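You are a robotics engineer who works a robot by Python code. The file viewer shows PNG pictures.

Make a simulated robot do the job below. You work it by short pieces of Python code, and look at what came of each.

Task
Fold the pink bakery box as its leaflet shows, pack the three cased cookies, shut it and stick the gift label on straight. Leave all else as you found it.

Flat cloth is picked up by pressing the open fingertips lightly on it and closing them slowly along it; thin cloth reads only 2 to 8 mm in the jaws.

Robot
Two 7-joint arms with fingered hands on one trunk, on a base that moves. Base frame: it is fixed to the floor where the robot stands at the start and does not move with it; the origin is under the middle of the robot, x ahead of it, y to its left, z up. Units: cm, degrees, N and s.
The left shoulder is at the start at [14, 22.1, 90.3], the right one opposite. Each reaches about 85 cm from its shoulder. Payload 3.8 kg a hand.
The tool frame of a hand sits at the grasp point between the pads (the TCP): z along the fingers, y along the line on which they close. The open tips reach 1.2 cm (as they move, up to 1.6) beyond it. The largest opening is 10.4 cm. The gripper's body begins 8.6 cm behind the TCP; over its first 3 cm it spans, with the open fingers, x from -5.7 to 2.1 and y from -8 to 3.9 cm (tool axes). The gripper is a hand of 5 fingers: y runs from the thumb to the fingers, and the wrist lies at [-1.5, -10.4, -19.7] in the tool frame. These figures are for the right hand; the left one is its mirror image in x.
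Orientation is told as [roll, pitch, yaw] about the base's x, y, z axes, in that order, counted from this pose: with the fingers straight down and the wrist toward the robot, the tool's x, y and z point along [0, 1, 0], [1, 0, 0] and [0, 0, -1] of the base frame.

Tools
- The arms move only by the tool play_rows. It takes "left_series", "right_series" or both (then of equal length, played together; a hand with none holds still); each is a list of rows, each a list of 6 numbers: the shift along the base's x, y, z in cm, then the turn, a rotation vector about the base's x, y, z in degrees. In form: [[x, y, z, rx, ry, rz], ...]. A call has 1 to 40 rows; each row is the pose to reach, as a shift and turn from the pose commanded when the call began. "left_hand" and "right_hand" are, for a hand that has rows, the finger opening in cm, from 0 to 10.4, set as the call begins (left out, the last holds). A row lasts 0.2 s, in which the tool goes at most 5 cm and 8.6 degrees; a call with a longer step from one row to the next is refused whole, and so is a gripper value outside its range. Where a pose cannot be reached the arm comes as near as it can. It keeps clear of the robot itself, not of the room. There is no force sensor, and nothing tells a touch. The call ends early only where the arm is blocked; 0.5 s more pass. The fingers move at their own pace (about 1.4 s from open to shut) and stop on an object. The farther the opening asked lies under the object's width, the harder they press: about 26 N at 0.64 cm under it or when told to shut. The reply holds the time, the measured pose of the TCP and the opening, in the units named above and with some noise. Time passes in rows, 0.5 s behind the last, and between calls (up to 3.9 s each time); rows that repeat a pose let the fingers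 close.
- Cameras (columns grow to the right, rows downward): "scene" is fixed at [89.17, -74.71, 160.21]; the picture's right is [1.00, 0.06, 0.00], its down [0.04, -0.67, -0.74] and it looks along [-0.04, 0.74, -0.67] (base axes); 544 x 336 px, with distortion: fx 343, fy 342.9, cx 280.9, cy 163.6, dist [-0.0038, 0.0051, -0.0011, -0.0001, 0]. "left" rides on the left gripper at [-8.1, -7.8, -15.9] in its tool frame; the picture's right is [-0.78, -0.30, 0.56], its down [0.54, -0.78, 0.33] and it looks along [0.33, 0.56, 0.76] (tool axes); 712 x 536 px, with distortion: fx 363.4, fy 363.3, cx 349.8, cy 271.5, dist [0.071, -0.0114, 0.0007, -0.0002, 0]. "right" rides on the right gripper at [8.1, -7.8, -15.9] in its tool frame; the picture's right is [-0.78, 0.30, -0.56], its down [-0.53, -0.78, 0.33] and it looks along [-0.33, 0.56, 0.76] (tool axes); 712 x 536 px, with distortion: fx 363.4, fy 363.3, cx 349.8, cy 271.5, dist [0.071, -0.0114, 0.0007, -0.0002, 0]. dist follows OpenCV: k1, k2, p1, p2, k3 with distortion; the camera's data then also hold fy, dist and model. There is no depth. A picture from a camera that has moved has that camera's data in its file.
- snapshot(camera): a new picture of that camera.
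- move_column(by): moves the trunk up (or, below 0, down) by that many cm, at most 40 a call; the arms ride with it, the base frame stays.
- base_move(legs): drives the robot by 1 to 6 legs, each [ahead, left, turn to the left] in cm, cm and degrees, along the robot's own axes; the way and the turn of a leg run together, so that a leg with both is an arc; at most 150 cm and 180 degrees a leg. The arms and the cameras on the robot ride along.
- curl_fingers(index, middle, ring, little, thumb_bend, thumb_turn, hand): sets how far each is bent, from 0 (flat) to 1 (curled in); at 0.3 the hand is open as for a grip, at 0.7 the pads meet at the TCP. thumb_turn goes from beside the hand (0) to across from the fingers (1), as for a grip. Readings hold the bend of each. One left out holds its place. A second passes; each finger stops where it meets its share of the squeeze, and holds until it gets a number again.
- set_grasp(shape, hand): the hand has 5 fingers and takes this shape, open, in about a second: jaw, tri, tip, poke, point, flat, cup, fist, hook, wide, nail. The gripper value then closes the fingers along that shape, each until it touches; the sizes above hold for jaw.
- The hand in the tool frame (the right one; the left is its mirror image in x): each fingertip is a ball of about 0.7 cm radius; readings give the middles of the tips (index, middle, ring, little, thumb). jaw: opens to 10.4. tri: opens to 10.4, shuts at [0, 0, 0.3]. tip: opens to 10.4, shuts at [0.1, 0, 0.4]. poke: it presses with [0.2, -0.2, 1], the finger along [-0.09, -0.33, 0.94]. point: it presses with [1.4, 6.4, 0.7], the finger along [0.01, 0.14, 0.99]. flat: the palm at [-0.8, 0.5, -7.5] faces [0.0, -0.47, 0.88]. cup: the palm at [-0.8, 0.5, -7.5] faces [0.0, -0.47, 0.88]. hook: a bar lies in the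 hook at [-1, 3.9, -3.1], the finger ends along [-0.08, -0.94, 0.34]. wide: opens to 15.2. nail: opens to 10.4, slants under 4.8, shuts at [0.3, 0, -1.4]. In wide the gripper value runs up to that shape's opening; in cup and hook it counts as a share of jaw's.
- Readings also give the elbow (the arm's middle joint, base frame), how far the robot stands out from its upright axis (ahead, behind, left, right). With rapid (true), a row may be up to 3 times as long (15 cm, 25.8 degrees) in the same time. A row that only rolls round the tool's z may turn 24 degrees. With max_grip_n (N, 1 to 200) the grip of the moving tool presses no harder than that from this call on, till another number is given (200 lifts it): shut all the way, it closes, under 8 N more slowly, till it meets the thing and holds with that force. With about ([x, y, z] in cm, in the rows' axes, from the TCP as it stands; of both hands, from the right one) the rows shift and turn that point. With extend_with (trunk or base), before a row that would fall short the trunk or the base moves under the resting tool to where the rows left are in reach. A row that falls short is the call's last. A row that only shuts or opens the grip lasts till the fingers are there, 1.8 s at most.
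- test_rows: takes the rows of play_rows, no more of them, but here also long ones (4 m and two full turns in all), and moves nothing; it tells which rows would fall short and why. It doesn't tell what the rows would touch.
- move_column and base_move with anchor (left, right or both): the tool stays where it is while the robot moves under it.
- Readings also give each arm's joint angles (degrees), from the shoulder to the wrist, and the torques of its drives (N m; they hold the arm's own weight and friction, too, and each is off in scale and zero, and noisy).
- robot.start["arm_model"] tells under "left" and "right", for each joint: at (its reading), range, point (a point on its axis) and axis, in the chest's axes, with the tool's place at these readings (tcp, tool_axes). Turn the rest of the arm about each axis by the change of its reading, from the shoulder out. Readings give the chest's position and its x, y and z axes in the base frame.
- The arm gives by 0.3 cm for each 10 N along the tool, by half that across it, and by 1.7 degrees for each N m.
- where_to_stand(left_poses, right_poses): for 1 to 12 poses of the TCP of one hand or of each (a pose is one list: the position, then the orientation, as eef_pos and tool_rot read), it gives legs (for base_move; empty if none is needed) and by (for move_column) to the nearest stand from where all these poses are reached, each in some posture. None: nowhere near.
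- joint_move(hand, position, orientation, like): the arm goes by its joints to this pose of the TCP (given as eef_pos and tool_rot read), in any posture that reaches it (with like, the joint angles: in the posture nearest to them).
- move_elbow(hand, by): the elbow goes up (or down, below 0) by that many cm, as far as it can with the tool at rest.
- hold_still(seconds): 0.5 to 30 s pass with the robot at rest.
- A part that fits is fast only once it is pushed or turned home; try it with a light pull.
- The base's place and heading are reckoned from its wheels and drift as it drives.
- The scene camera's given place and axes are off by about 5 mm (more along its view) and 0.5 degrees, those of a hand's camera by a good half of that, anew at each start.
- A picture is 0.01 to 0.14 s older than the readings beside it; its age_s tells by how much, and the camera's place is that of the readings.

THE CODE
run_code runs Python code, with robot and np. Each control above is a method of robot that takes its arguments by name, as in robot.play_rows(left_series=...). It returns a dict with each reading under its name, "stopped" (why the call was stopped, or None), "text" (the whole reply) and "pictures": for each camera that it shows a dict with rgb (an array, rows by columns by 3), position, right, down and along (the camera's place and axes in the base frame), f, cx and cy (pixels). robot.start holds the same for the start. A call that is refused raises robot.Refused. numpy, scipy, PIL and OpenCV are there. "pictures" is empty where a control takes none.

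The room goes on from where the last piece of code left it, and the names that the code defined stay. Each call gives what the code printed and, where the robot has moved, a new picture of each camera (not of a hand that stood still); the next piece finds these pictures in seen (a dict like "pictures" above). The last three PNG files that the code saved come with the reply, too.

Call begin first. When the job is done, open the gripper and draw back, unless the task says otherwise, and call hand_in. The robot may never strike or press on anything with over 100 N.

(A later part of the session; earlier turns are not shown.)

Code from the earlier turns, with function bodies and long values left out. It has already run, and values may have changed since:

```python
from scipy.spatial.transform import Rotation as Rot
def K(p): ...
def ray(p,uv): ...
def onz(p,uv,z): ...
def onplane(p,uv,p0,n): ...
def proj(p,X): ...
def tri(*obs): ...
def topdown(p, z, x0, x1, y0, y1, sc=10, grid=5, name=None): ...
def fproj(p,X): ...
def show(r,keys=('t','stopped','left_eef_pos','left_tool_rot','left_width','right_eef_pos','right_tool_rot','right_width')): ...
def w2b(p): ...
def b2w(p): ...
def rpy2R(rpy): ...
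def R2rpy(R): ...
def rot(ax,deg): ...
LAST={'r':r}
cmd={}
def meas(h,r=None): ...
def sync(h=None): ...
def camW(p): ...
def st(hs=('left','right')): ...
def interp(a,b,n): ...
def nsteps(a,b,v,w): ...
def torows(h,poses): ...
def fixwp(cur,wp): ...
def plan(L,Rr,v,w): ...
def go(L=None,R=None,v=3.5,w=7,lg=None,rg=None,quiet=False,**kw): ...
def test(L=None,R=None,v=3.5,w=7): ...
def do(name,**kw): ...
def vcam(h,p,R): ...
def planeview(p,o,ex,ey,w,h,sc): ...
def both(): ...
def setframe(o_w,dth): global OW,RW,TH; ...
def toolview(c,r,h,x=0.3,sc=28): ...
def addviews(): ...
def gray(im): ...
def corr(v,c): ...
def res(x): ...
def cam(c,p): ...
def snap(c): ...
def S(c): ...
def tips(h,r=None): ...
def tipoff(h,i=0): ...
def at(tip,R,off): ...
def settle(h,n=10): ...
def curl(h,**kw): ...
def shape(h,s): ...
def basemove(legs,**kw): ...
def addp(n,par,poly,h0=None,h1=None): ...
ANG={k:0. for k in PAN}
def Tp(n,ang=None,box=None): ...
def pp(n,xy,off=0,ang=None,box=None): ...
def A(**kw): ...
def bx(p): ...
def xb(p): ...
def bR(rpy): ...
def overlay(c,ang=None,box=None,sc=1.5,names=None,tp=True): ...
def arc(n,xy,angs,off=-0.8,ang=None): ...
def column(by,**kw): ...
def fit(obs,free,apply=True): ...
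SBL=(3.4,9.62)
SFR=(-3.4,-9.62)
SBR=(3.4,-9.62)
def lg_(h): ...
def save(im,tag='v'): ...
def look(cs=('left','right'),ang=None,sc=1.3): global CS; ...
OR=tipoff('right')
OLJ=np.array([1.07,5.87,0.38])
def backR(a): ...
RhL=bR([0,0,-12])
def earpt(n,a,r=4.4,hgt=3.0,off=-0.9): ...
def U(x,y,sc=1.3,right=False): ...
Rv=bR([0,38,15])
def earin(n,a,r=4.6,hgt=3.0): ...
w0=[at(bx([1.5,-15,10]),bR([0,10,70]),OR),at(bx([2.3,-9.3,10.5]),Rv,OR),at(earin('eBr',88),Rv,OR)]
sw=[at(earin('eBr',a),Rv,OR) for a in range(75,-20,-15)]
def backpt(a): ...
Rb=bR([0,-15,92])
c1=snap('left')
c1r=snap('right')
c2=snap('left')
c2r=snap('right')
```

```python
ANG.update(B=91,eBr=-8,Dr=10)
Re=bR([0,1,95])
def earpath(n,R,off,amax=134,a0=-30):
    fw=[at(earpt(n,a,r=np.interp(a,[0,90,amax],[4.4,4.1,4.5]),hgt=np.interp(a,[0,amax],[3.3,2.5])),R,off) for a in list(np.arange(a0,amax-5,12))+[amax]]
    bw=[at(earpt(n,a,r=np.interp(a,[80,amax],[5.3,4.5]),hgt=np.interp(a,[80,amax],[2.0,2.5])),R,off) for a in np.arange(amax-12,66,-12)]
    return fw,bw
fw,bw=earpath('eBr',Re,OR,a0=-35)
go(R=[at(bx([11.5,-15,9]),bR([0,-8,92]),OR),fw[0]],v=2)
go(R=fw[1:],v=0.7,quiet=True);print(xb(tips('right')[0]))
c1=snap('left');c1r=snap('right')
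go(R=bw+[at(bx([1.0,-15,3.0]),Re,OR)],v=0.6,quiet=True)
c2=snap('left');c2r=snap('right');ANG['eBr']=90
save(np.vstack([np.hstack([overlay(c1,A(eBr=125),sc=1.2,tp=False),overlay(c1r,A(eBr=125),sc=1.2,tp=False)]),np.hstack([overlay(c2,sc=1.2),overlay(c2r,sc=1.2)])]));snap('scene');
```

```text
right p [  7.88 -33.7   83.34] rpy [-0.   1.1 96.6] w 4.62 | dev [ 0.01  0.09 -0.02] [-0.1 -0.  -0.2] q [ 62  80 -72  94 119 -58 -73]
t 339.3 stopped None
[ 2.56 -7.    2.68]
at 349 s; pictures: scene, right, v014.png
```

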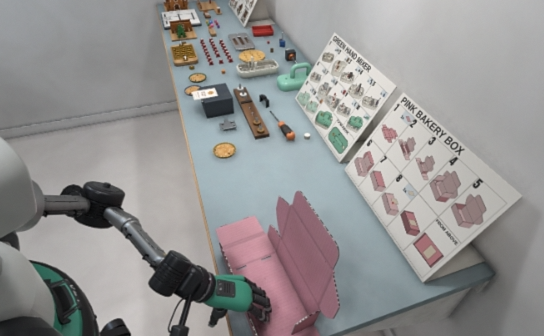

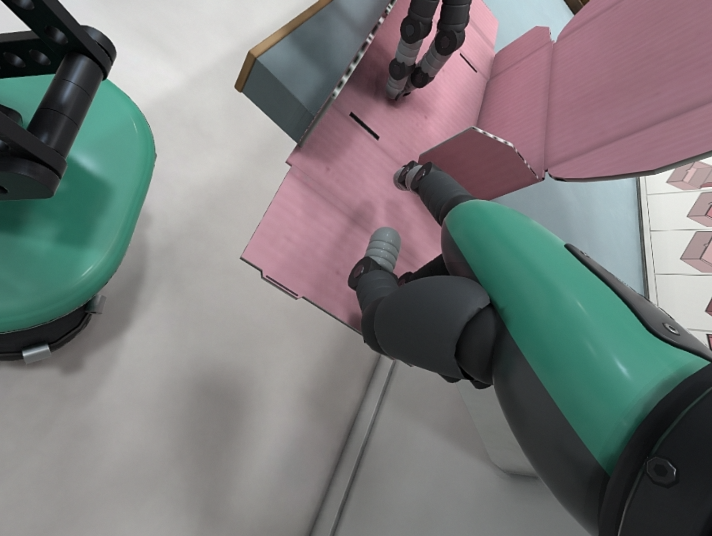

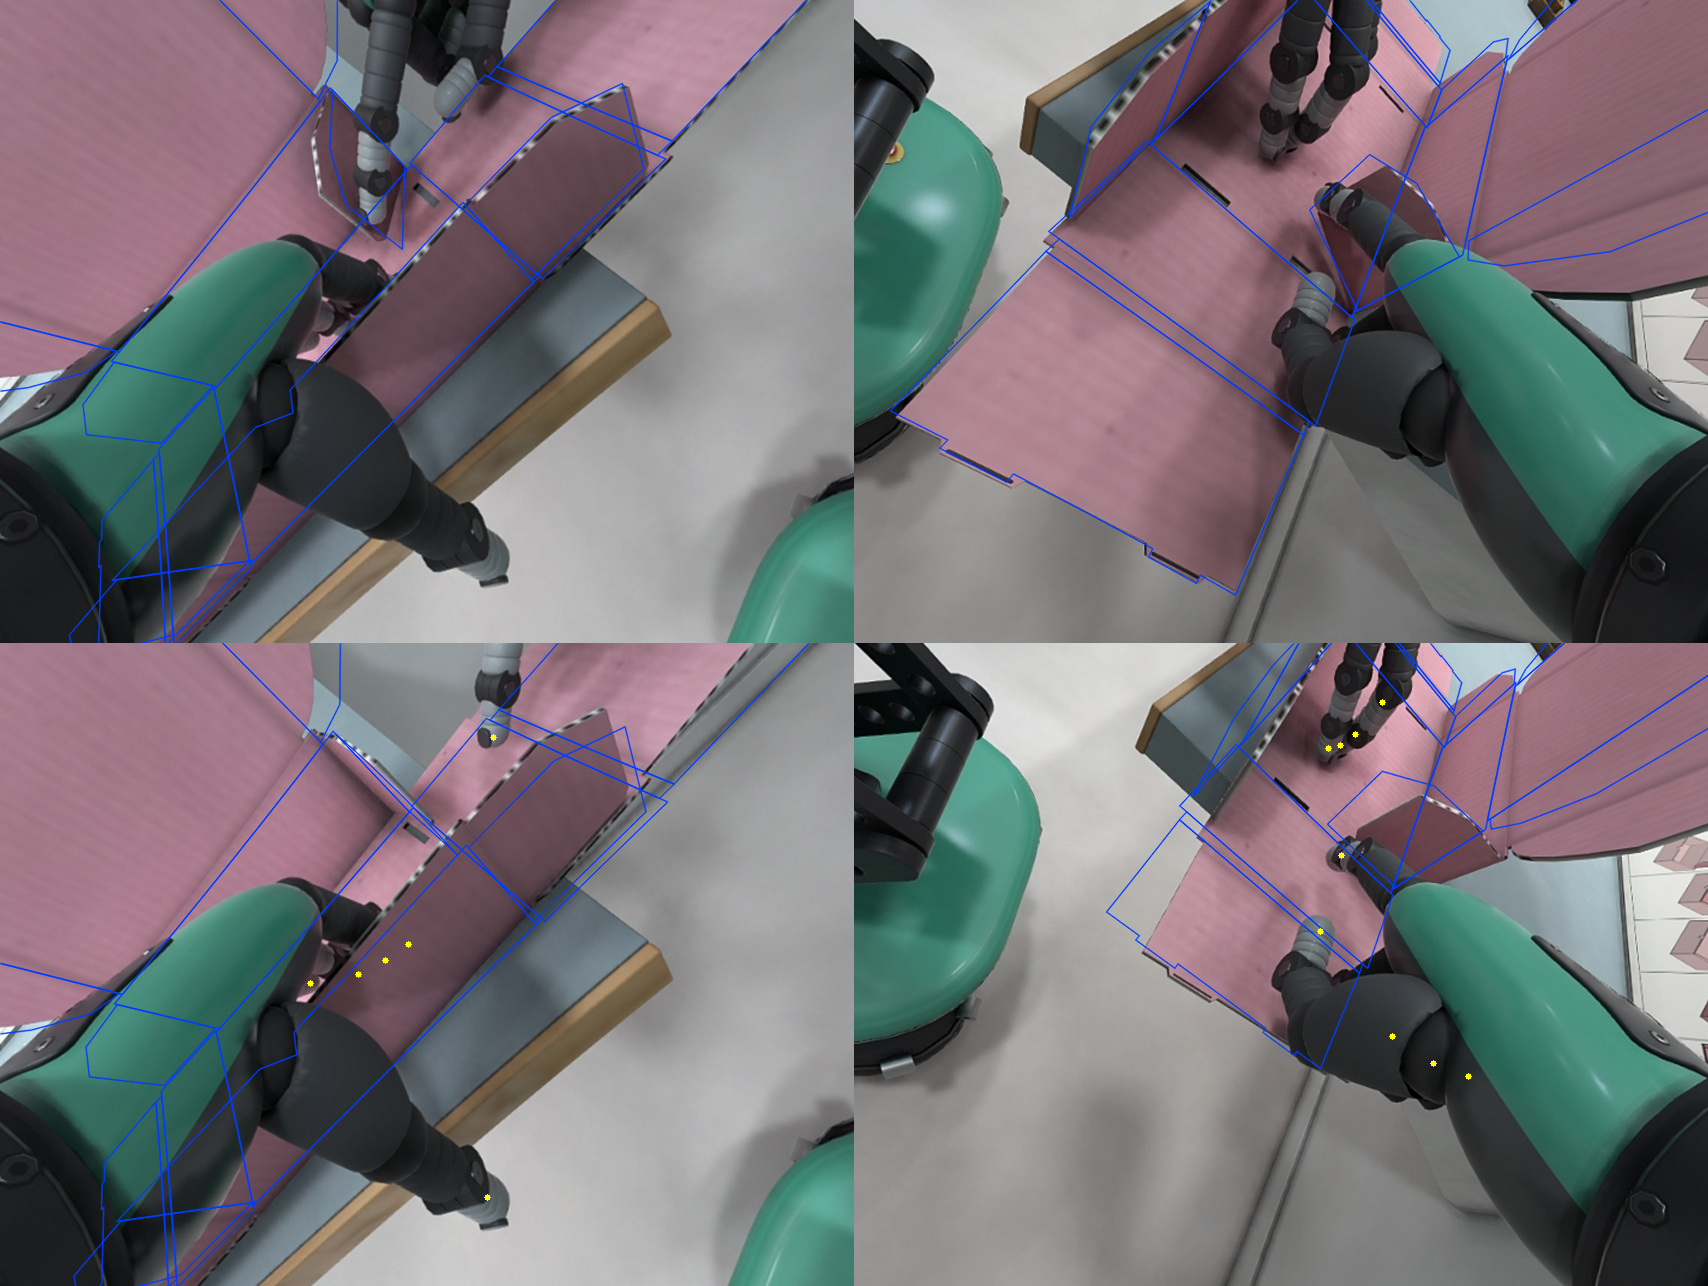

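```python
def V(x,y,sc=1.2): 
    W_,H_=int(round(712*sc)),int(round(536*sc))
    return ((x%W_+.5)/sc-.5,(y%H_+.5)/sc-.5)
cl,cr=c2,c2r
fit([(cr,'eBr',(11.15,-15.9),V(1421,797)),(cr,'eBr',(12.5,-13.5),V(1463,815)),
     (cr,'B',(12.85,-9.1),V(1508,852)),(cr,'B',(12.85,9.1),V(1516,686)),(cl,'eFr',(-11.15,-15.9),V(605,709)),(cl,'F',(-12.85,-9.9),V(445,838)),(cl,'B',(12.85,-9.9),V(314,730)),(cl,'eBr',(6.6,-15.9),V(432,820)),
     (cl,'base',SBR,V(416,833)),(cr,'base',SFR,V(1292,793)),(cr,'Ir',(-5.8,-23.7),V(1143,952)),(cl,'Sr',(6.5,-16.7),V(468,718))],['x','y','th','F','B','eBr'])
look()
```

```text
{'x': -3.8, 'y': -11.5, 'th': 5.2, 'F': 84.5, 'B': 81.2, 'eBr': 81.2} res [ 0. -3.  7. -4.  2. -9.  5.  7. -4.  1. 10. -9. -1. -1.  9.  2. -1. -1.  3. -1.  3. -7. -2.  0.]
at 349 s; pictures: ov015.png
```

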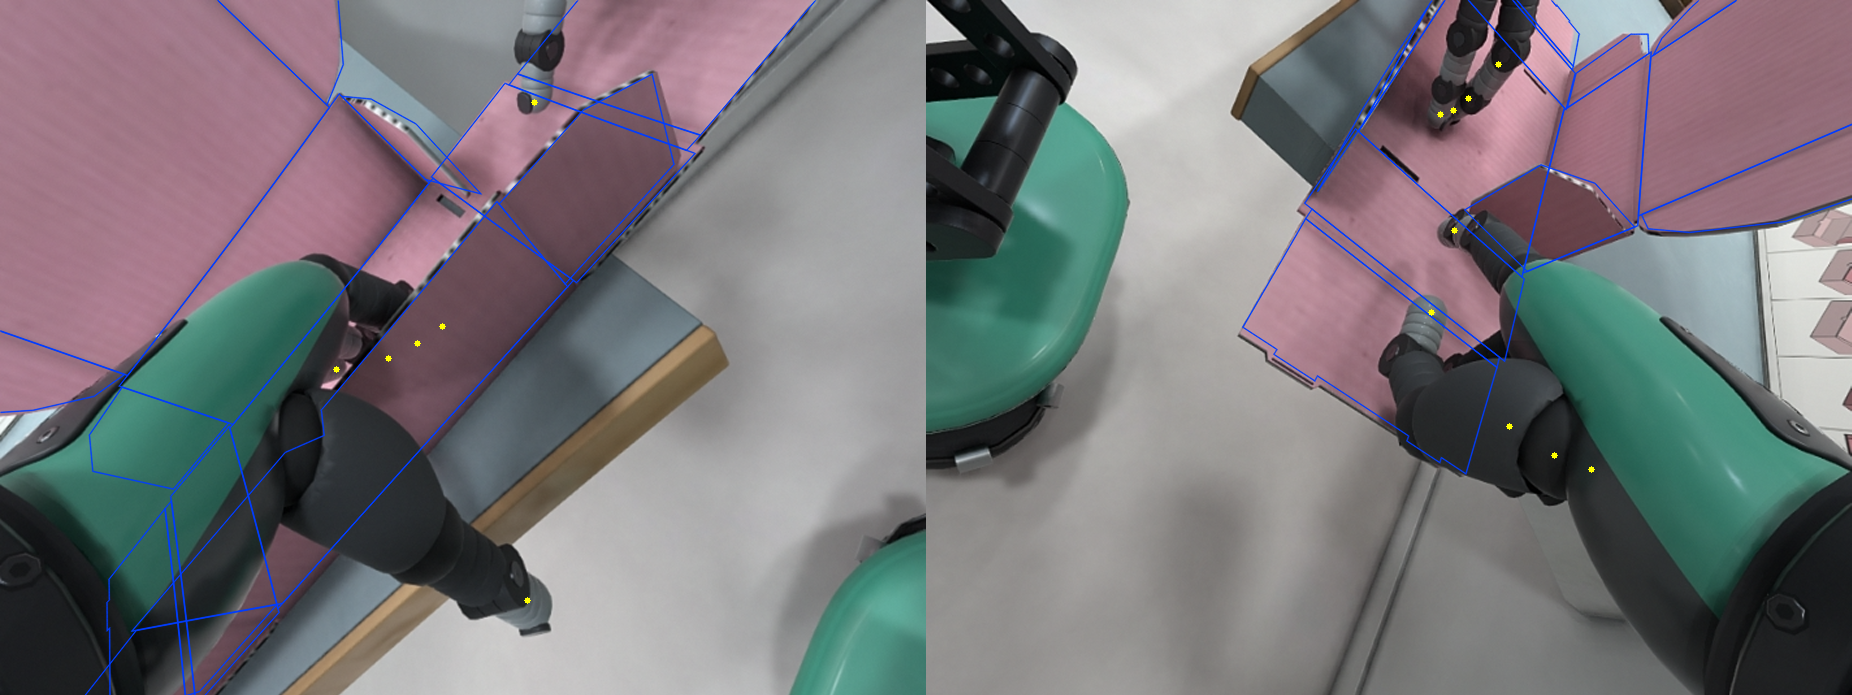

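```python
go(R=[cmd['right'][0]+[0,-4,3],cmd['right'][0]+[-2,-8,14]],L=[cmd['left'][0]+[0.5,0,2],cmd['left'][0]+[0.5,2,14]],v=2)
basemove([[0,0,-22]])
print(tips('left')[0],tips('right')[0])
st()
```

```text
left p [-11.68 -13.    96.67] rpy [  0.2  -0.3 -11.6] w 10.39 | dev [-0.08  0.15 -0.09] [ 0.1 -0.3 -0.2] q [ 59  16 -63 128  35 -99  49]
right p [ -2.48 -43.91  96.96] rpy [ 0.   1.1 96.8] w 4.56 | dev [ 0.08  0.15 -0.05] [-0.1 -0.  -0. ] q [ 65 115 -67 117 135 -68 -79]
t 352.0 stopped None
[48.18, -60.19, 24.5] [-47.14 -19.41   0.  ] [43.3, 35.6, 35.0, 56.1]
[ -7.12 -30.18  96.38] [-13.23 -49.07  99.17]
left p [-11.64 -26.5   96.64] rpy [  0.1  -0.2 -33.5] w 10.39 | dev [0. 0. 0.] [0. 0. 0.] q [ 59  16 -63 128  35 -99  49]
right p [-14.54 -58.68  96.89] rpy [ 0.   1.1 75. ] w 4.56 | dev [0. 0. 0.] [0. 0. 0.] q [ 65 115 -67 117 135 -68 -79]
t 354.2 stopped None
at 354 s; pictures: scene, right, left
```

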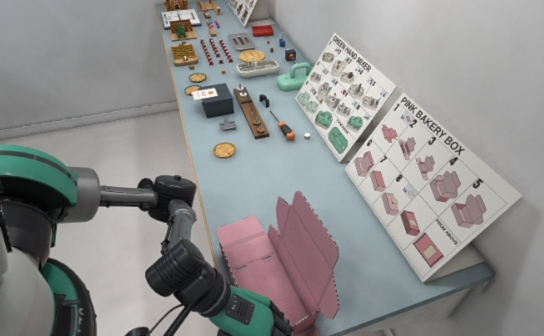

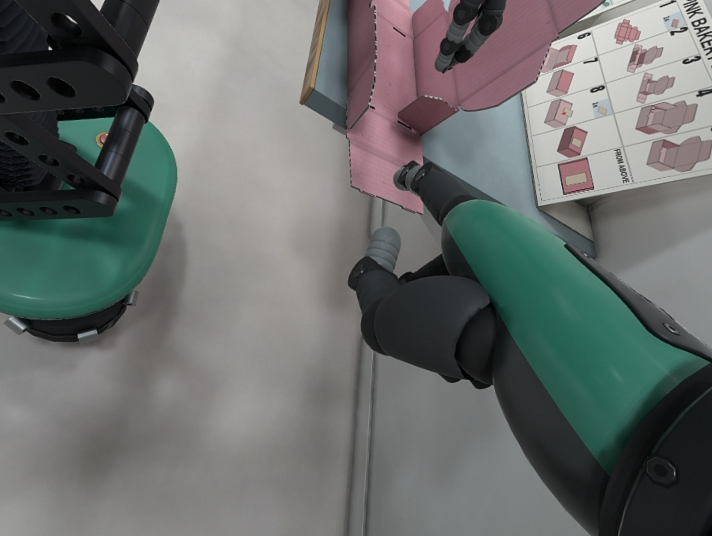

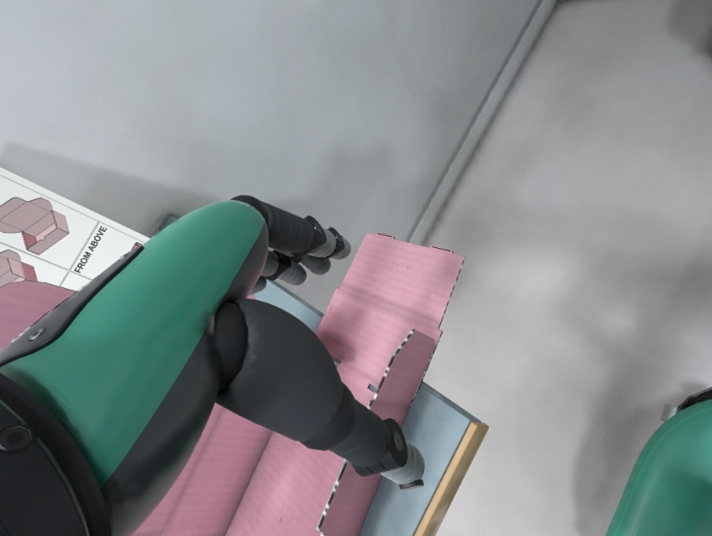

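```python
basemove([[0,7,0]])
column(4)
def viewpose(dx=-9,dy=15,z=15):
    return (bx([dx,dy,z]),bR([-25,0,-15])),(bx([dx,-dy,z]),bR([25,0,15]))
vl,vr=viewpose()
go(L=[vl],R=[(bx([-9,-28,16]),bR([10,0,40]))]);go(R=[vr])
look()
```

```text
[45.25, -54.41, 24.1] [-47.75 -12.96   0.  ] [43.3, 35.7, 34.9, 56.2]
chest [-48.17 -12.83 121.27] [-28.4, 17.2]
left p [-13.39  -6.88  98.88] rpy [-14.3  -1.2 -20.1] w 10.39 | dev [ 0.77 -9.47  1.55] [ 10.   -3.9 -10.2] q [ 25  38 -32 144  39 -89  44]
right p [-11.71 -43.69  99.09] rpy [ 7.3 -0.2 53.5] w 4.56 | dev [-1.46 -3.46  0.76] [-1.6 -2.2  8.3] q [ 56 106 -62 123 125 -51 -44]
t 360.3 stopped None
right p [-12.94 -30.52  98.  ] rpy [22.3 -2.3 28.4] w 4.56 | dev [-1.5  -3.23  0.67] [-1.5 -3.2  8.1] q [ 46 101 -56 140  96 -31  16]
t 361.8 stopped None
at 362 s; pictures: scene, right, left, ov016.png
```

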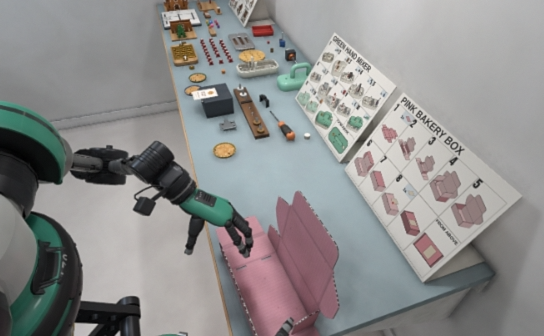

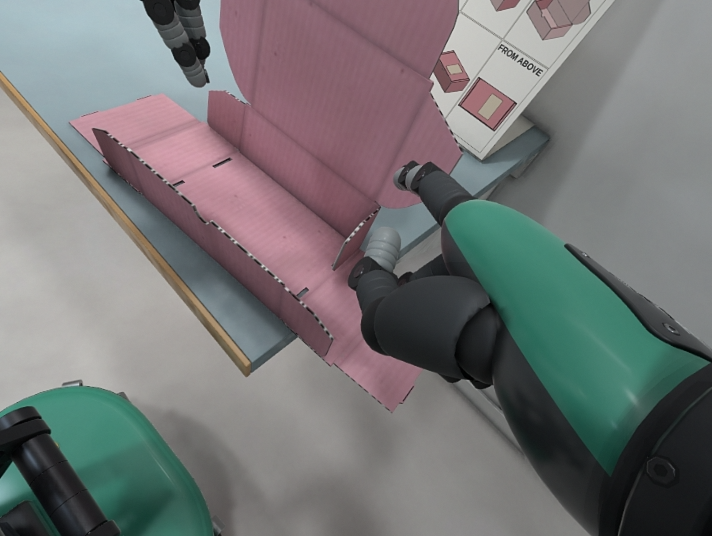

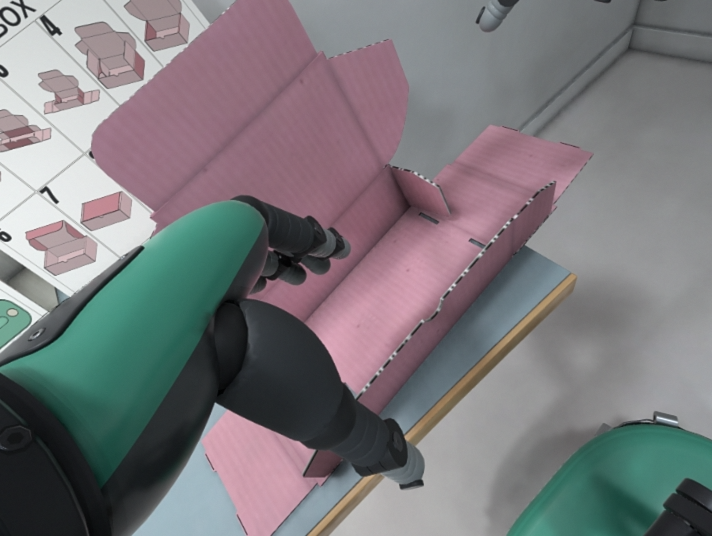

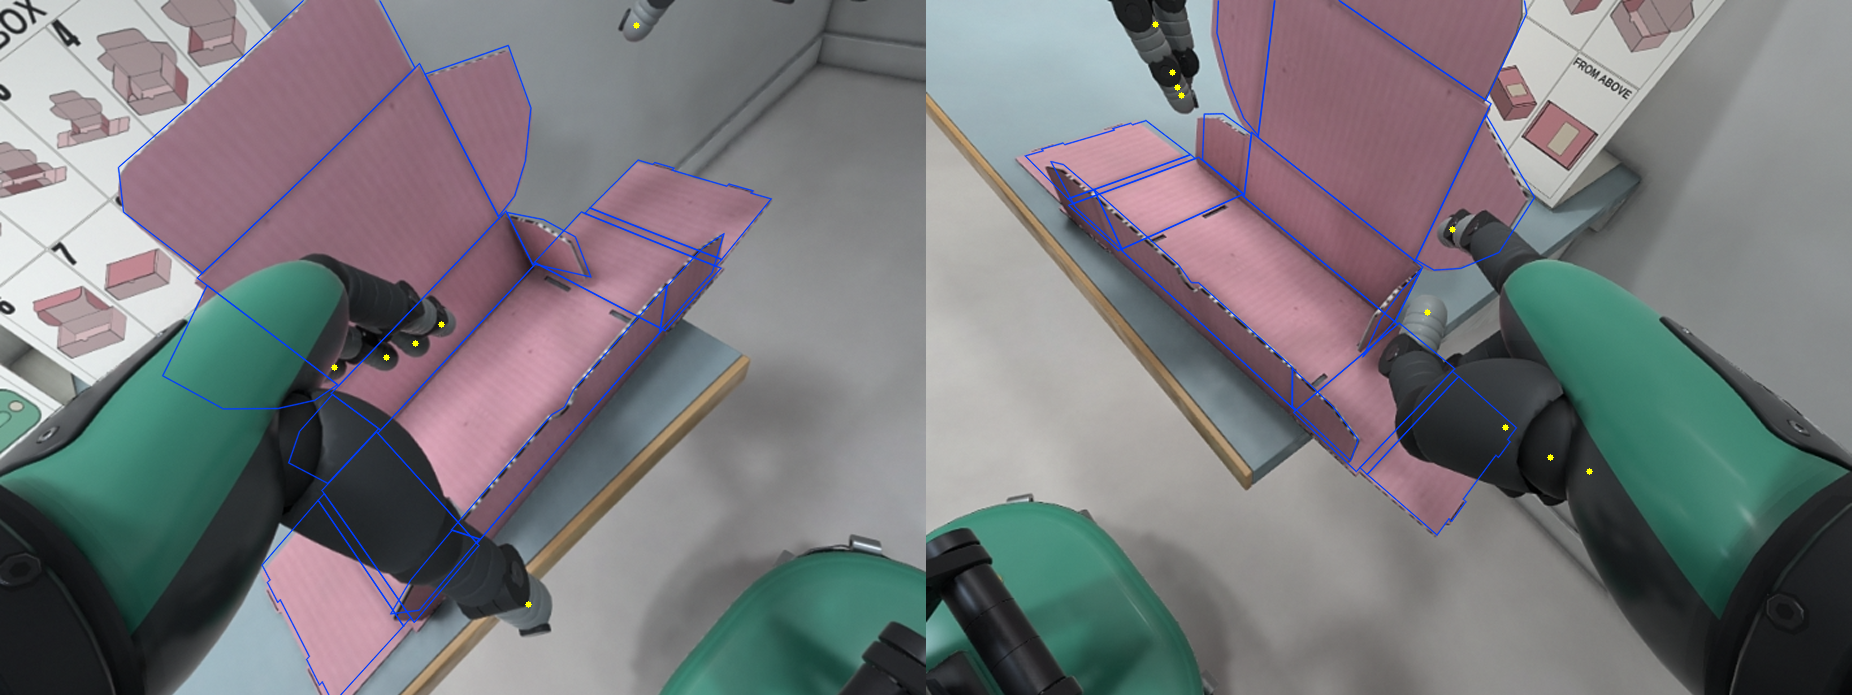

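```python
sync()
class Abort(Exception): pass
def go(L=None,R=None,v=3.5,w=7,lg=None,rg=None,quiet=False,check=True,tol=1.6,**kw):
    out=plan(L,R,v,w)
    n=len(next(iter(out.values())))
    i=0
    while i<n:
        a={}
        for h in out: a[h+'_series']=torows(h,out[h][i:i+40])
        if check:
            t=robot.test_rows(**a)['text']
            if 'every row is in reach' not in t: raise Abort(t)
        if i==0:
            if lg is not None:a['left_hand']=lg
            if rg is not None:a['right_hand']=rg
        r=robot.play_rows(**a,**kw);LAST['r']=r
        for h in out: cmd[h]=out[h][min(i+40,n)-1]
        bad=[h for h in out if np.linalg.norm(meas(h)[0]-cmd[h][0])>tol or np.degrees(Rot.from_matrix(meas(h)[1]@cmd[h][1].T).magnitude())>5]
        if r['stopped'] or bad:
            st(tuple(out));print([l for l in r['text'].split('\n') if not l.startswith(('left_','right_','chest','stands','trunk','robot x'))])
            for h in out: sync(h)
            raise Abort('stopped: %s bad: %s'%(r['stopped'],bad))
        i+=40
    if not quiet: st(tuple(out))
    return r
cl,cr=CS['left'],CS['right']
fit([(cl,'base',SBR,(428,217)),(cr,'base',SBL,(222,163)),(cl,'Ir',(-5.8,-23.7),(592,153)),(cl,'Ir',(5.8,-23.7),(490,125)),(cr,'Il',(-5.8,23.7),(69,122)),(cr,'Il',(5.8,23.7),(164,95)),(cr,'Ir',(-5.8,-23.7),(392,410)),
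  (cl,'eFr',(-11.15,-15.9),(555,182)),(cr,'eFl',(-11.15,15.9),(93,129)),(cr,'eFr',(-11.15,-15.9),(332,338)),(cr,'F',(-11.9,0),(204,221)),(cl,'F',(-11.9,0),(436,315)),
  (cl,'eBr',(6.6,-15.9),(450,213)),(cl,'eBr',(11.15,-15.9),(439,187)),(cr,'eBr',(6.6,-15.9),(334,269)),(cr,'eBl',(11.15,15.9),(209,91)),(cl,'B',(12.85,-9.9),(389,165)),(cr,'B',(12.85,-9.9),(379,207)),
  (cl,'Dr',(22.6,-14.75),(391,39)),(cl,'L',(25.25,-9.1),(322,52))],['x','y','th','F','B','eBr','L','Dr'])
```

```text
{'x': -4.2, 'y': -11.5, 'th': 6.1, 'F': 85.2, 'B': 79.4, 'eBr': 84.6, 'L': 2.3, 'Dr': 13.4} res [-0.  0.  1. -1.  1. -1. -1. -2. -0. -1. -1. -2.  1.  1.  1. -3. -2. -4.  1. -0. -2. -3. -0. -1.  2.  3. -0. -2. -3.  2. -0. -3. -1. -2.  1. -3.  1. -2. -0.
 -1.]
at 362 s; pictures: none, as the robot has not moved
```

```python
RhL=bR([0,0,-88])
go(L=[(bx([-6,9,15]),bR([0,0,-55])),(bx([-1.4,2.6,12]),RhL),(bx([-1.4,2.6,2]),RhL)])
for z in [1.0,0.6,0.3]:
    r=go(L=[bx([-1.4,2.6,z])],v=0.4,quiet=True);print(z,meas('left')[0]-cmd['left'][0],xb(tips('left')[[0,1,2,4]]).ravel(),r['left_joint torques'])
Re=bR([0,1,75])
fw,bw=earpath('eFr',Re,OR,a0=-30,amax=136)
go(R=[at(bx([-9,-19,12]),Re,OR),at(bx([-9.5,-15,8.5]),Re,OR),fw[0]],v=2.5)
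look()
```

```text
left p [-5.63 -9.39 84.1 ] rpy [  0.    0.  -81.8] w 10.39 | dev [ 0.24 -0.33 -0.23] [0.  0.  0.1] q [ 37  30 -47 101  66 -72 -38]
t 364.8 stopped None
1.0 [ 0.08 -0.18  0.07] [-1.7  -3.41  0.83  0.   -3.42  0.74  1.56 -3.46  1.09 -1.49  8.33  0.77] [10.78, 1.5, 4.37, 3.16, 0.27, 0.44, -0.06]
0.6 [ 0.13 -0.2   0.27] [-1.67 -3.43  0.7   0.03 -3.45  0.62  1.58 -3.49  0.97 -1.43  8.3   0.5 ] [8.78, 2.25, 3.04, 1.84, -0.29, 0.13, -0.15]
0.3 [ 0.26 -0.17  0.6 ] [-1.54 -3.42  0.75  0.03 -3.55  0.71  1.71 -3.48  1.03 -1.32  8.35  0.56] [8.62, 2.04, 1.72, 0.91, -0.78, -0.18, -0.1]
right p [-12.61 -35.45  83.08] rpy [-0.3  0.9 81.2] w 4.56 | dev [-0.03 -0.07  0.03] [ 0.1 -0.3  0.1] q [ 40  83 -66 118 103 -44 -60]
t 371.1 stopped None
at 372 s; pictures: scene, right, left, ov017.png
```

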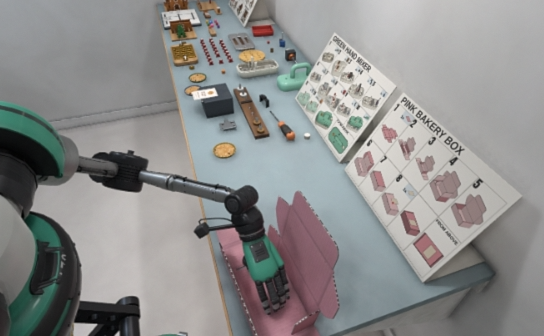

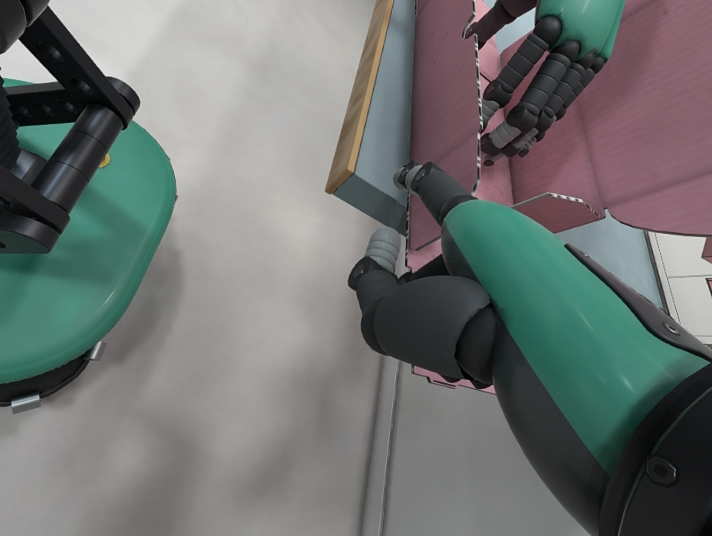

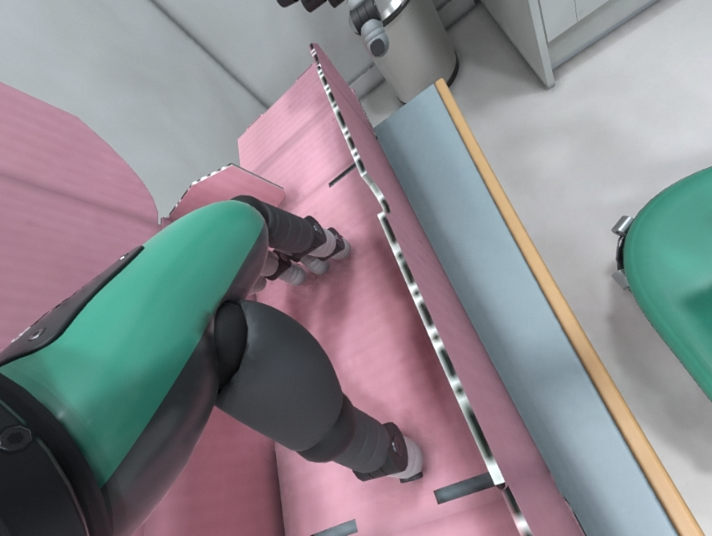

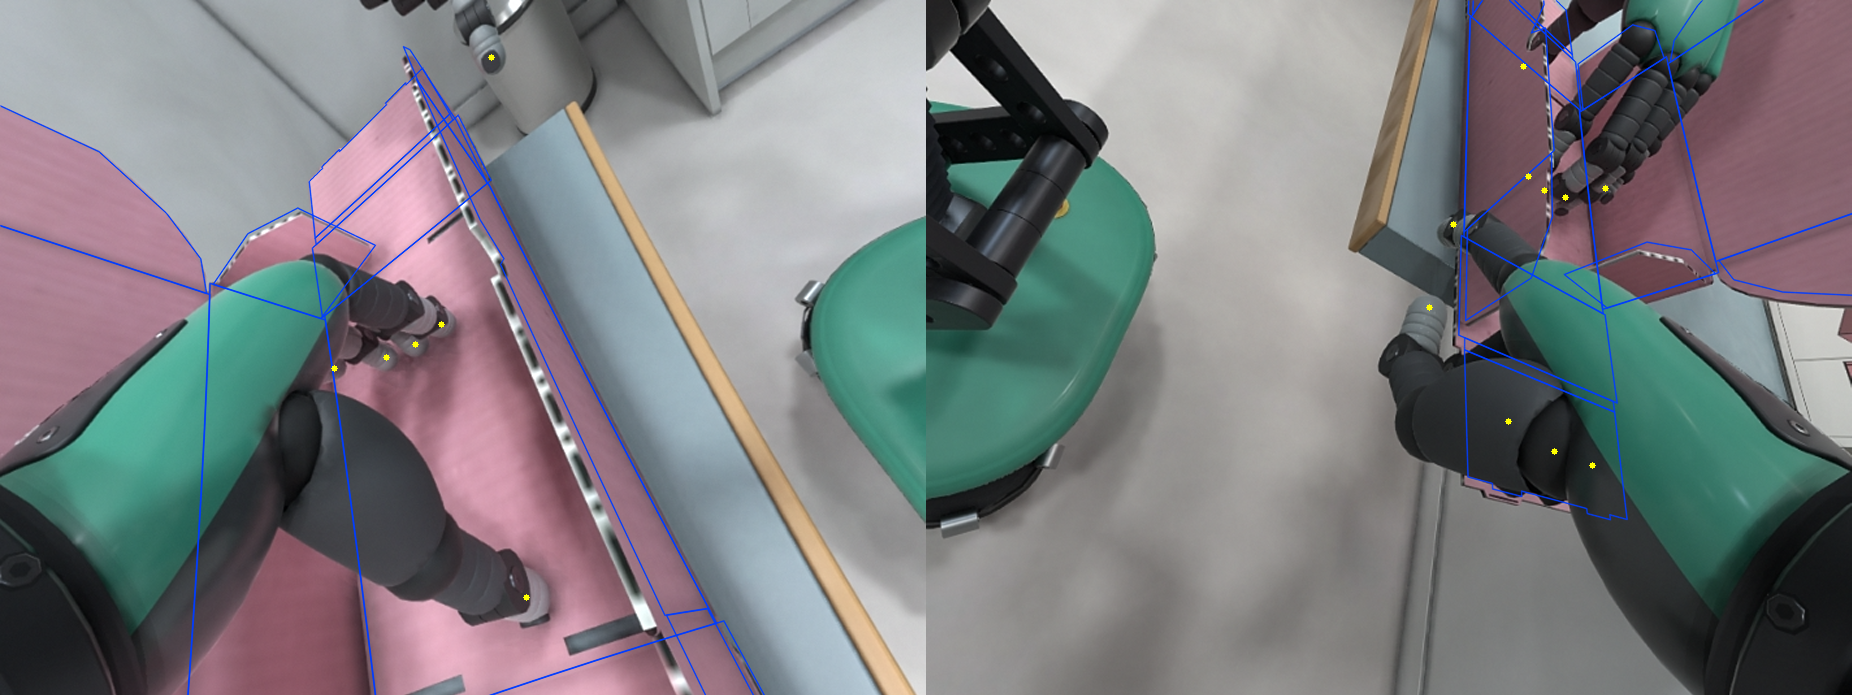

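```python
ANG['F']=87
def earpath(n,R,off,amax=136,a0=-30):
    fw=[at(earpt(n,a,r=np.interp(a,[0,90,amax],[4.4,4.0,4.2]),hgt=np.interp(a,[0,amax],[3.3,2.6])),R,off) for a in list(np.arange(a0,amax-5,12))+[amax]]
    bw=[at(earpt(n,a,r=np.interp(a,[80,amax],[4.7,4.2]),hgt=np.interp(a,[80,amax],[2.2,2.6])),R,off) for a in np.arange(amax-12,66,-12)]
    return fw,bw
fw,bw=earpath('eFr',Re,OR,a0=-30,amax=137)
go(R=fw[1:],v=0.7,quiet=True);print(xb(tips('right')[0]))
c1=snap('left');c1r=snap('right')
go(R=bw+[at(bx([-1.5,-15,3.0]),Re,OR)],v=0.6,quiet=True)
c2=snap('left');c2r=snap('right');ANG['eFr']=90
def quad(c1,c1r,a1,c2,c2r,a2=None):
    save(np.vstack([np.hstack([overlay(c1,a1,sc=1.2,tp=False),overlay(c1r,a1,sc=1.2,tp=False)]),np.hstack([overlay(c2,a2,sc=1.2),overlay(c2r,a2,sc=1.2)])]));snap('scene')
quad(c1,c1r,A(eFr=130),c2,c2r)
```

```text
[-1.82 -7.19  3.69]
at 387 s; pictures: scene, right, v018.png
```

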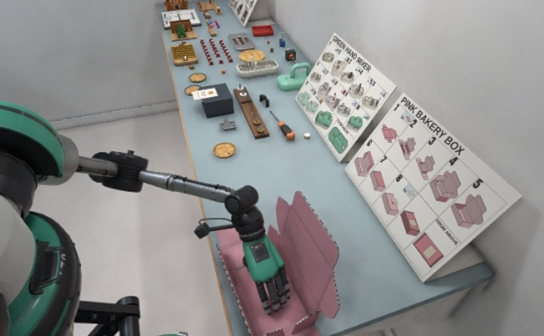

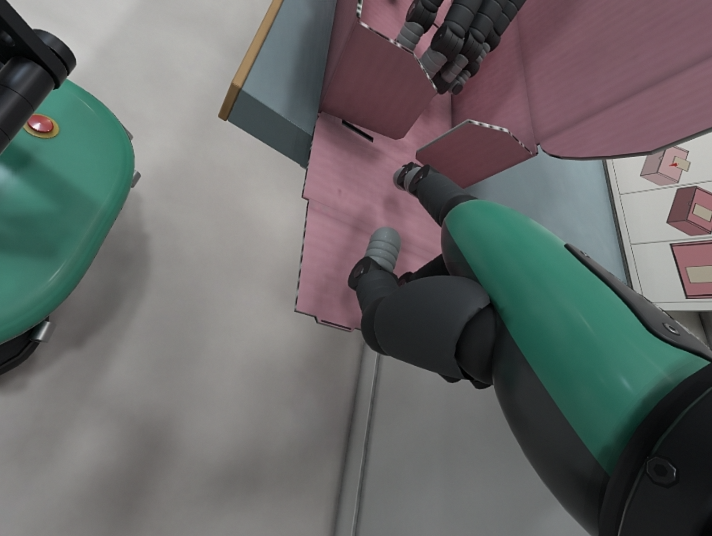

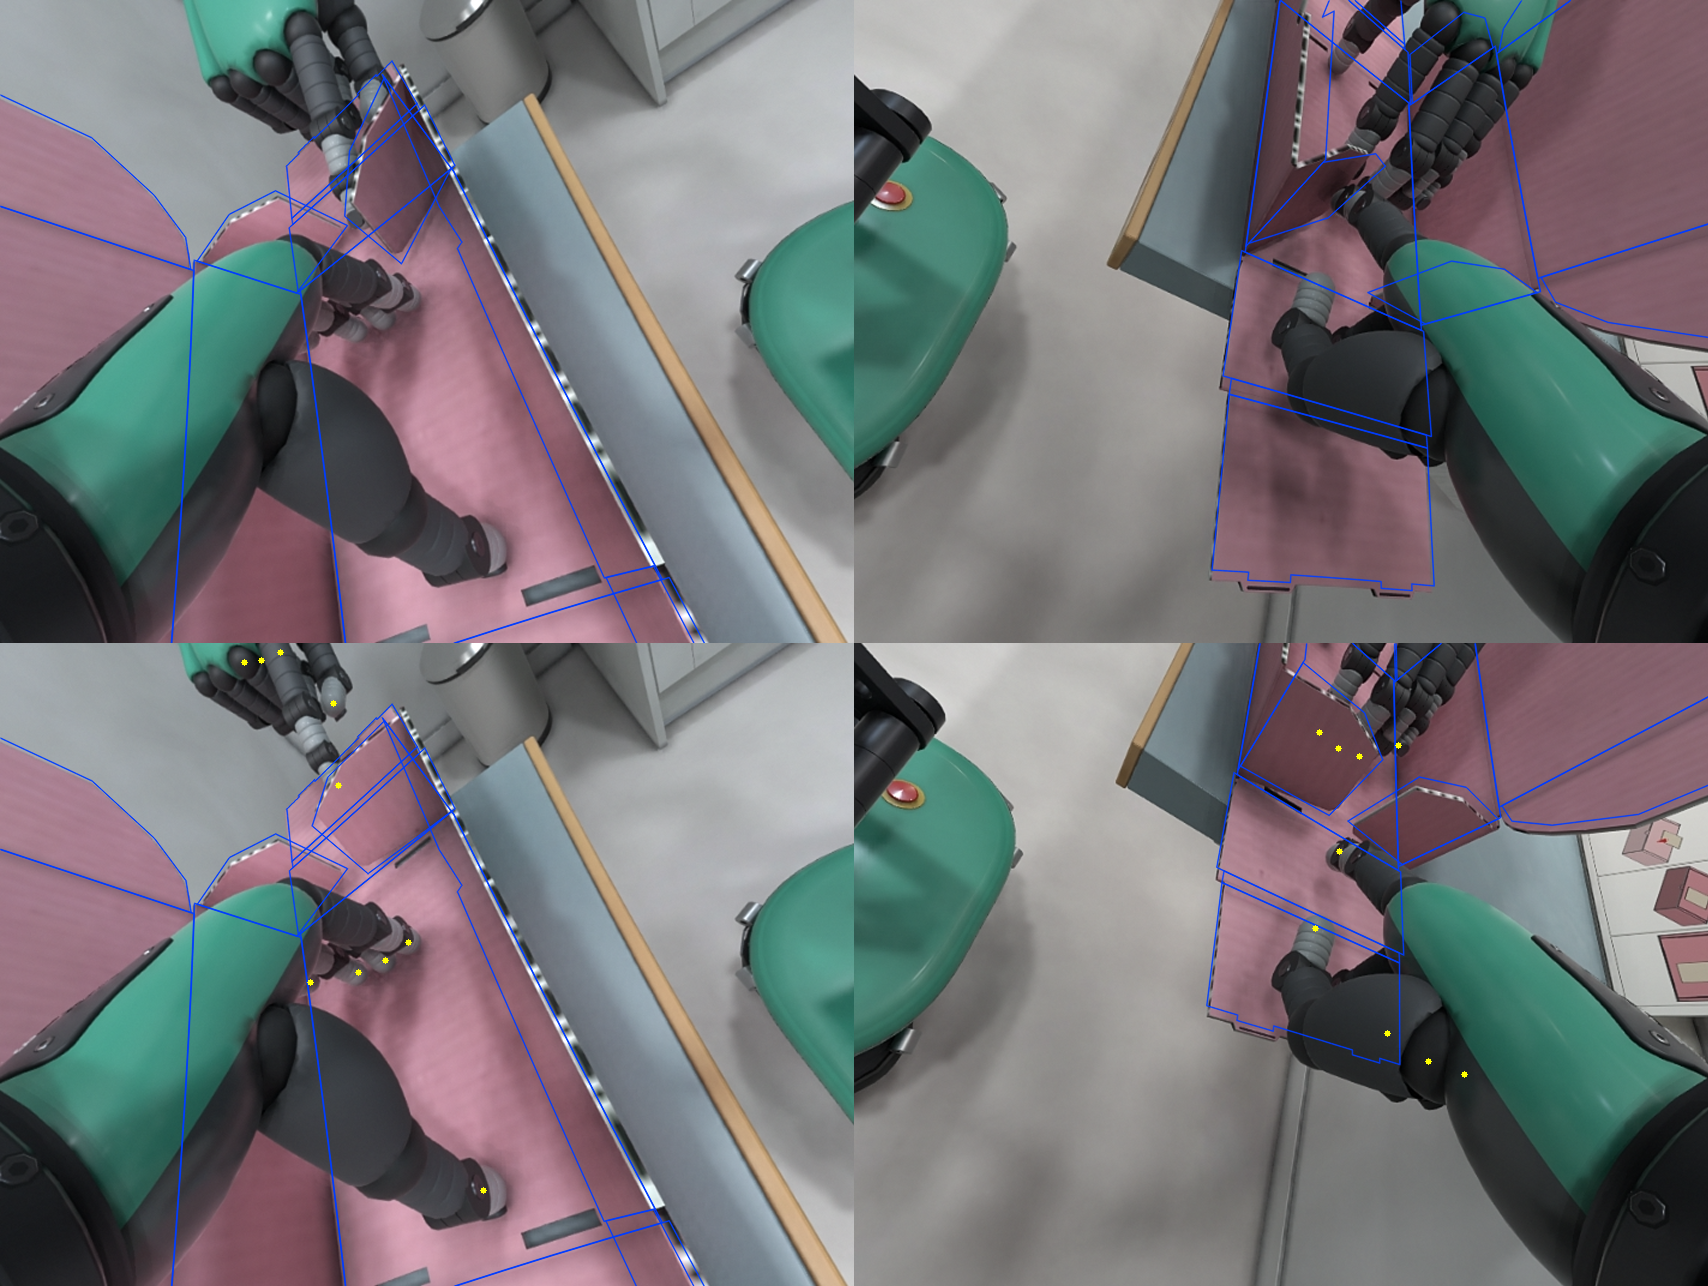

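```python
ANG.update(F=79,eFr=90)
go(L=[cmd['left'][0]+[0,0,1.5]],R=[cmd['right'][0]+[0,-3,2]],v=1,quiet=True)
go(L=[bx([-1.4,3,10]),bx([-3,22,13])],R=[cmd['right'][0]+[0,-2,6],(bx([-2,-20,13]),bR([0,0,85]))],v=2.5)
do('set_grasp',shape='jaw',hand='right')
PROBE=dict(index=0.0,middle=1,ring=1,little=1,thumb_bend=1.0,thumb_turn=0.9)
curl('left',**PROBE);OL=tipoff('left')
RhR=bR([0,0,88])
print(LAST['r']['right_fingertips'])
go(R=[(bx([-1.4,-2,12]),RhR),(bx([-1.4,-2,2]),RhR)])
for z in [1.0,0.6,0.3]:
    r=go(R=[bx([-1.4,-2,z])],v=0.4,quiet=True);print(z,meas('right')[0]-cmd['right'][0],xb(tips('right')[[0,1,2,4]]).ravel(),r['right_joint torques'])
ReB=bR([0,1,-92])
fw,bw=earpath('eBl',ReB,OL,a0=-30,amax=137)
test(L=[at(bx([2,20,9]),ReB,OL),at(bx([10,19,5]),ReB,OL)]+fw)
look()
```

```text
left p [-9.32  9.86 95.12] rpy [  0.1  -0.1 -81.7] w 9.91 | dev [ 0.2  -0.2  -0.21] [-0.1 -0.1  0.2] q [ 26  59 -20 116  94 -81 -49]
right p [ -3.99 -31.87  95.42] rpy [-0.1  0.2 91.3] w 4.57 | dev [ 0.06 -0.28  0.09] [-0.2 -0.1  0.2] q [ 60  67 -58 106 108 -71 -58]
t 394.6 stopped None
left [0.0, 1.0, 1.0, 1.0, 1.0, 0.89] [[-1.14, 9.57, -2.41], [1.02, -0.69, -5.7], [2.44, -0.99, -6.32], [3.57, -0.95, -6.69], [-1.47, 3.65, -3.45]]
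[[0.61, 5.93, 0.31], [-1.16, 5.96, 0.48], [-2.67, 5.91, 0.02], [-4.4, 5.69, -1.87], [-0.03, -6.02, 0.21]]
right p [ -5.34 -13.59  84.19] rpy [-0.1  0.1 94.1] w 10.18 | dev [ 0.03  0.04 -0.14] [-0.1 -0.1 -0. ] q [ 57  40 -72  99  85 -59 -44]
t 406.6 stopped None
1.0 [ 0.06 -0.2   0.17] [-1.76  3.75  0.88 -0.07  3.73  0.81  1.52  3.61  1.18 -1.54 -8.22  0.94] [11.64, 1.42, 6.35, 3.63, 0.44, 0.34, -0.05]
0.6 [-0.03  0.13  0.26] [-1.8   4.08  0.61 -0.07  4.01  0.68  1.47  3.94  0.93 -1.61 -7.89  0.59] [9.66, 1.67, 4.44, 3.02, 0.21, -0.2, -0.05]
0.3 [0.05 0.11 0.65] [-1.72  4.05  0.74  0.    3.98  0.82  1.55  3.91  1.07 -1.51 -7.92  0.71] [7.25, 2.02, 2.29, 1.95, -0.21, -0.61, -0.06]
every row is in reach
left fingertips at the last pose, as now bent (base frame): [[84.9, -29.1, 85.4], [82.4, -19.0, 88.9], [83.6, -18.2, 89.5], [84.6, -17.6, 89.9], [82.0, -23.9, 86.5]]
at 409 s; pictures: scene, right, left, ov019.png
```

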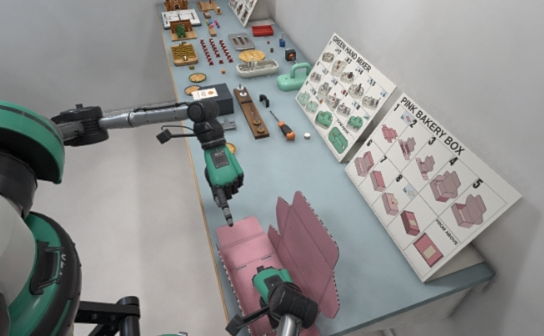

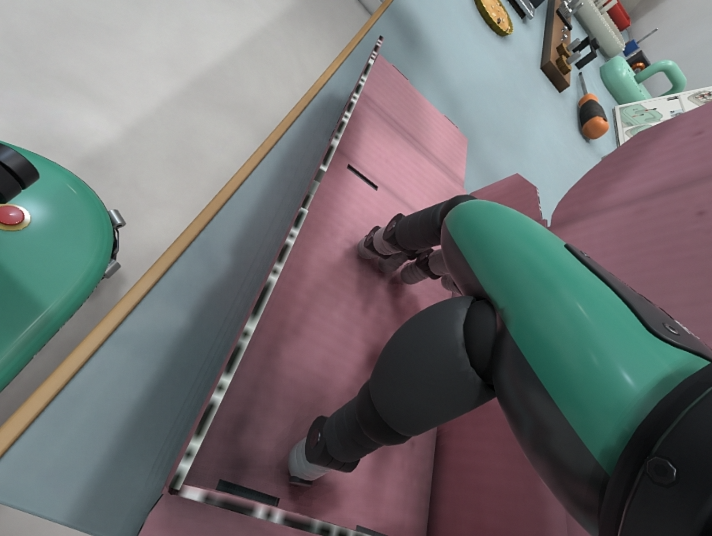

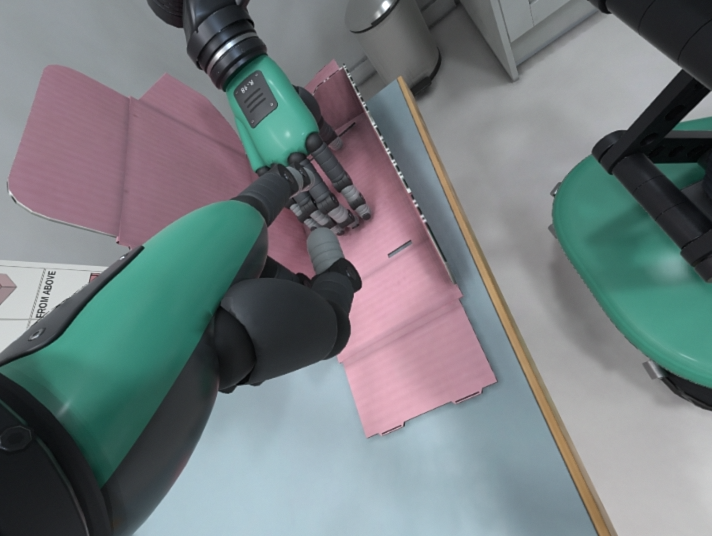

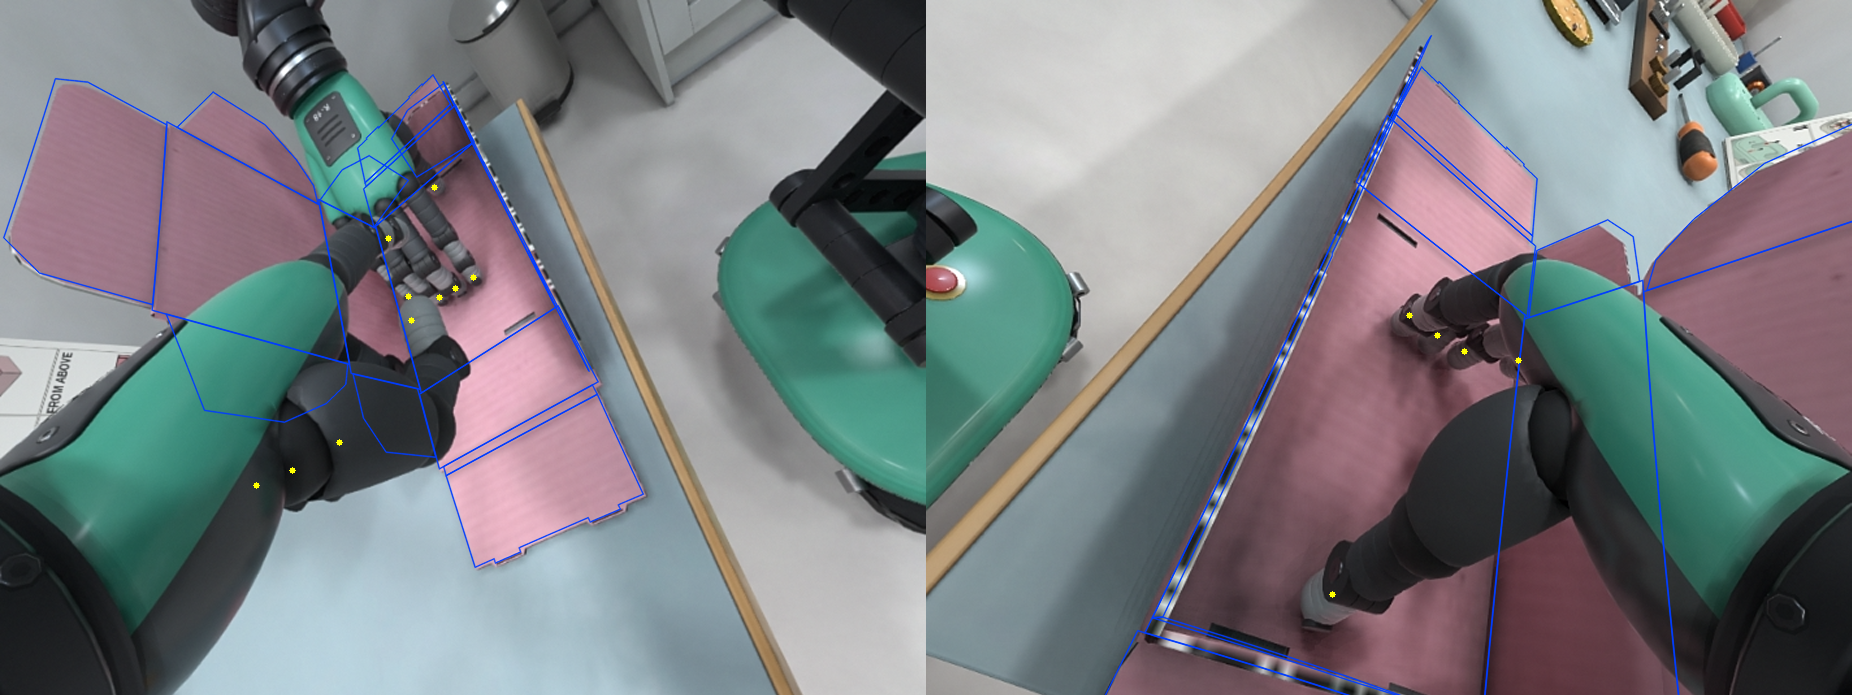

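```python
ANG['B']=81
fw,bw=earpath('eBl',ReB,OL,a0=-30,amax=137)
go(L=[at(bx([2,20,9]),ReB,OL),at(bx([10,19,5]),ReB,OL),fw[0]],v=2.5)
go(L=fw[1:],v=0.7,quiet=True);print(xb(tips('left')[0]))
c1=snap('left');c1r=snap('right')
go(L=bw+[at(bx([1.5,15,3.2]),ReB,OL)],v=0.6,quiet=True)
c2=snap('left');c2r=snap('right');ANG['eBl']=90
quad(c1,c1r,A(eBl=130),c2,c2r)
```

```text
left p [ 4.73 12.13 82.83] rpy [  0.1   0.9 -85.8] w 4.61 | dev [ 0.19 -0.26 -0.05] [-0.1 -0.1  0.1] q [ 46  33 -34  65  81 -84 -79]
t 412.2 stopped None
[4.11 7.76 2.2 ]
at 426 s; pictures: scene, right, left, v020.png
```

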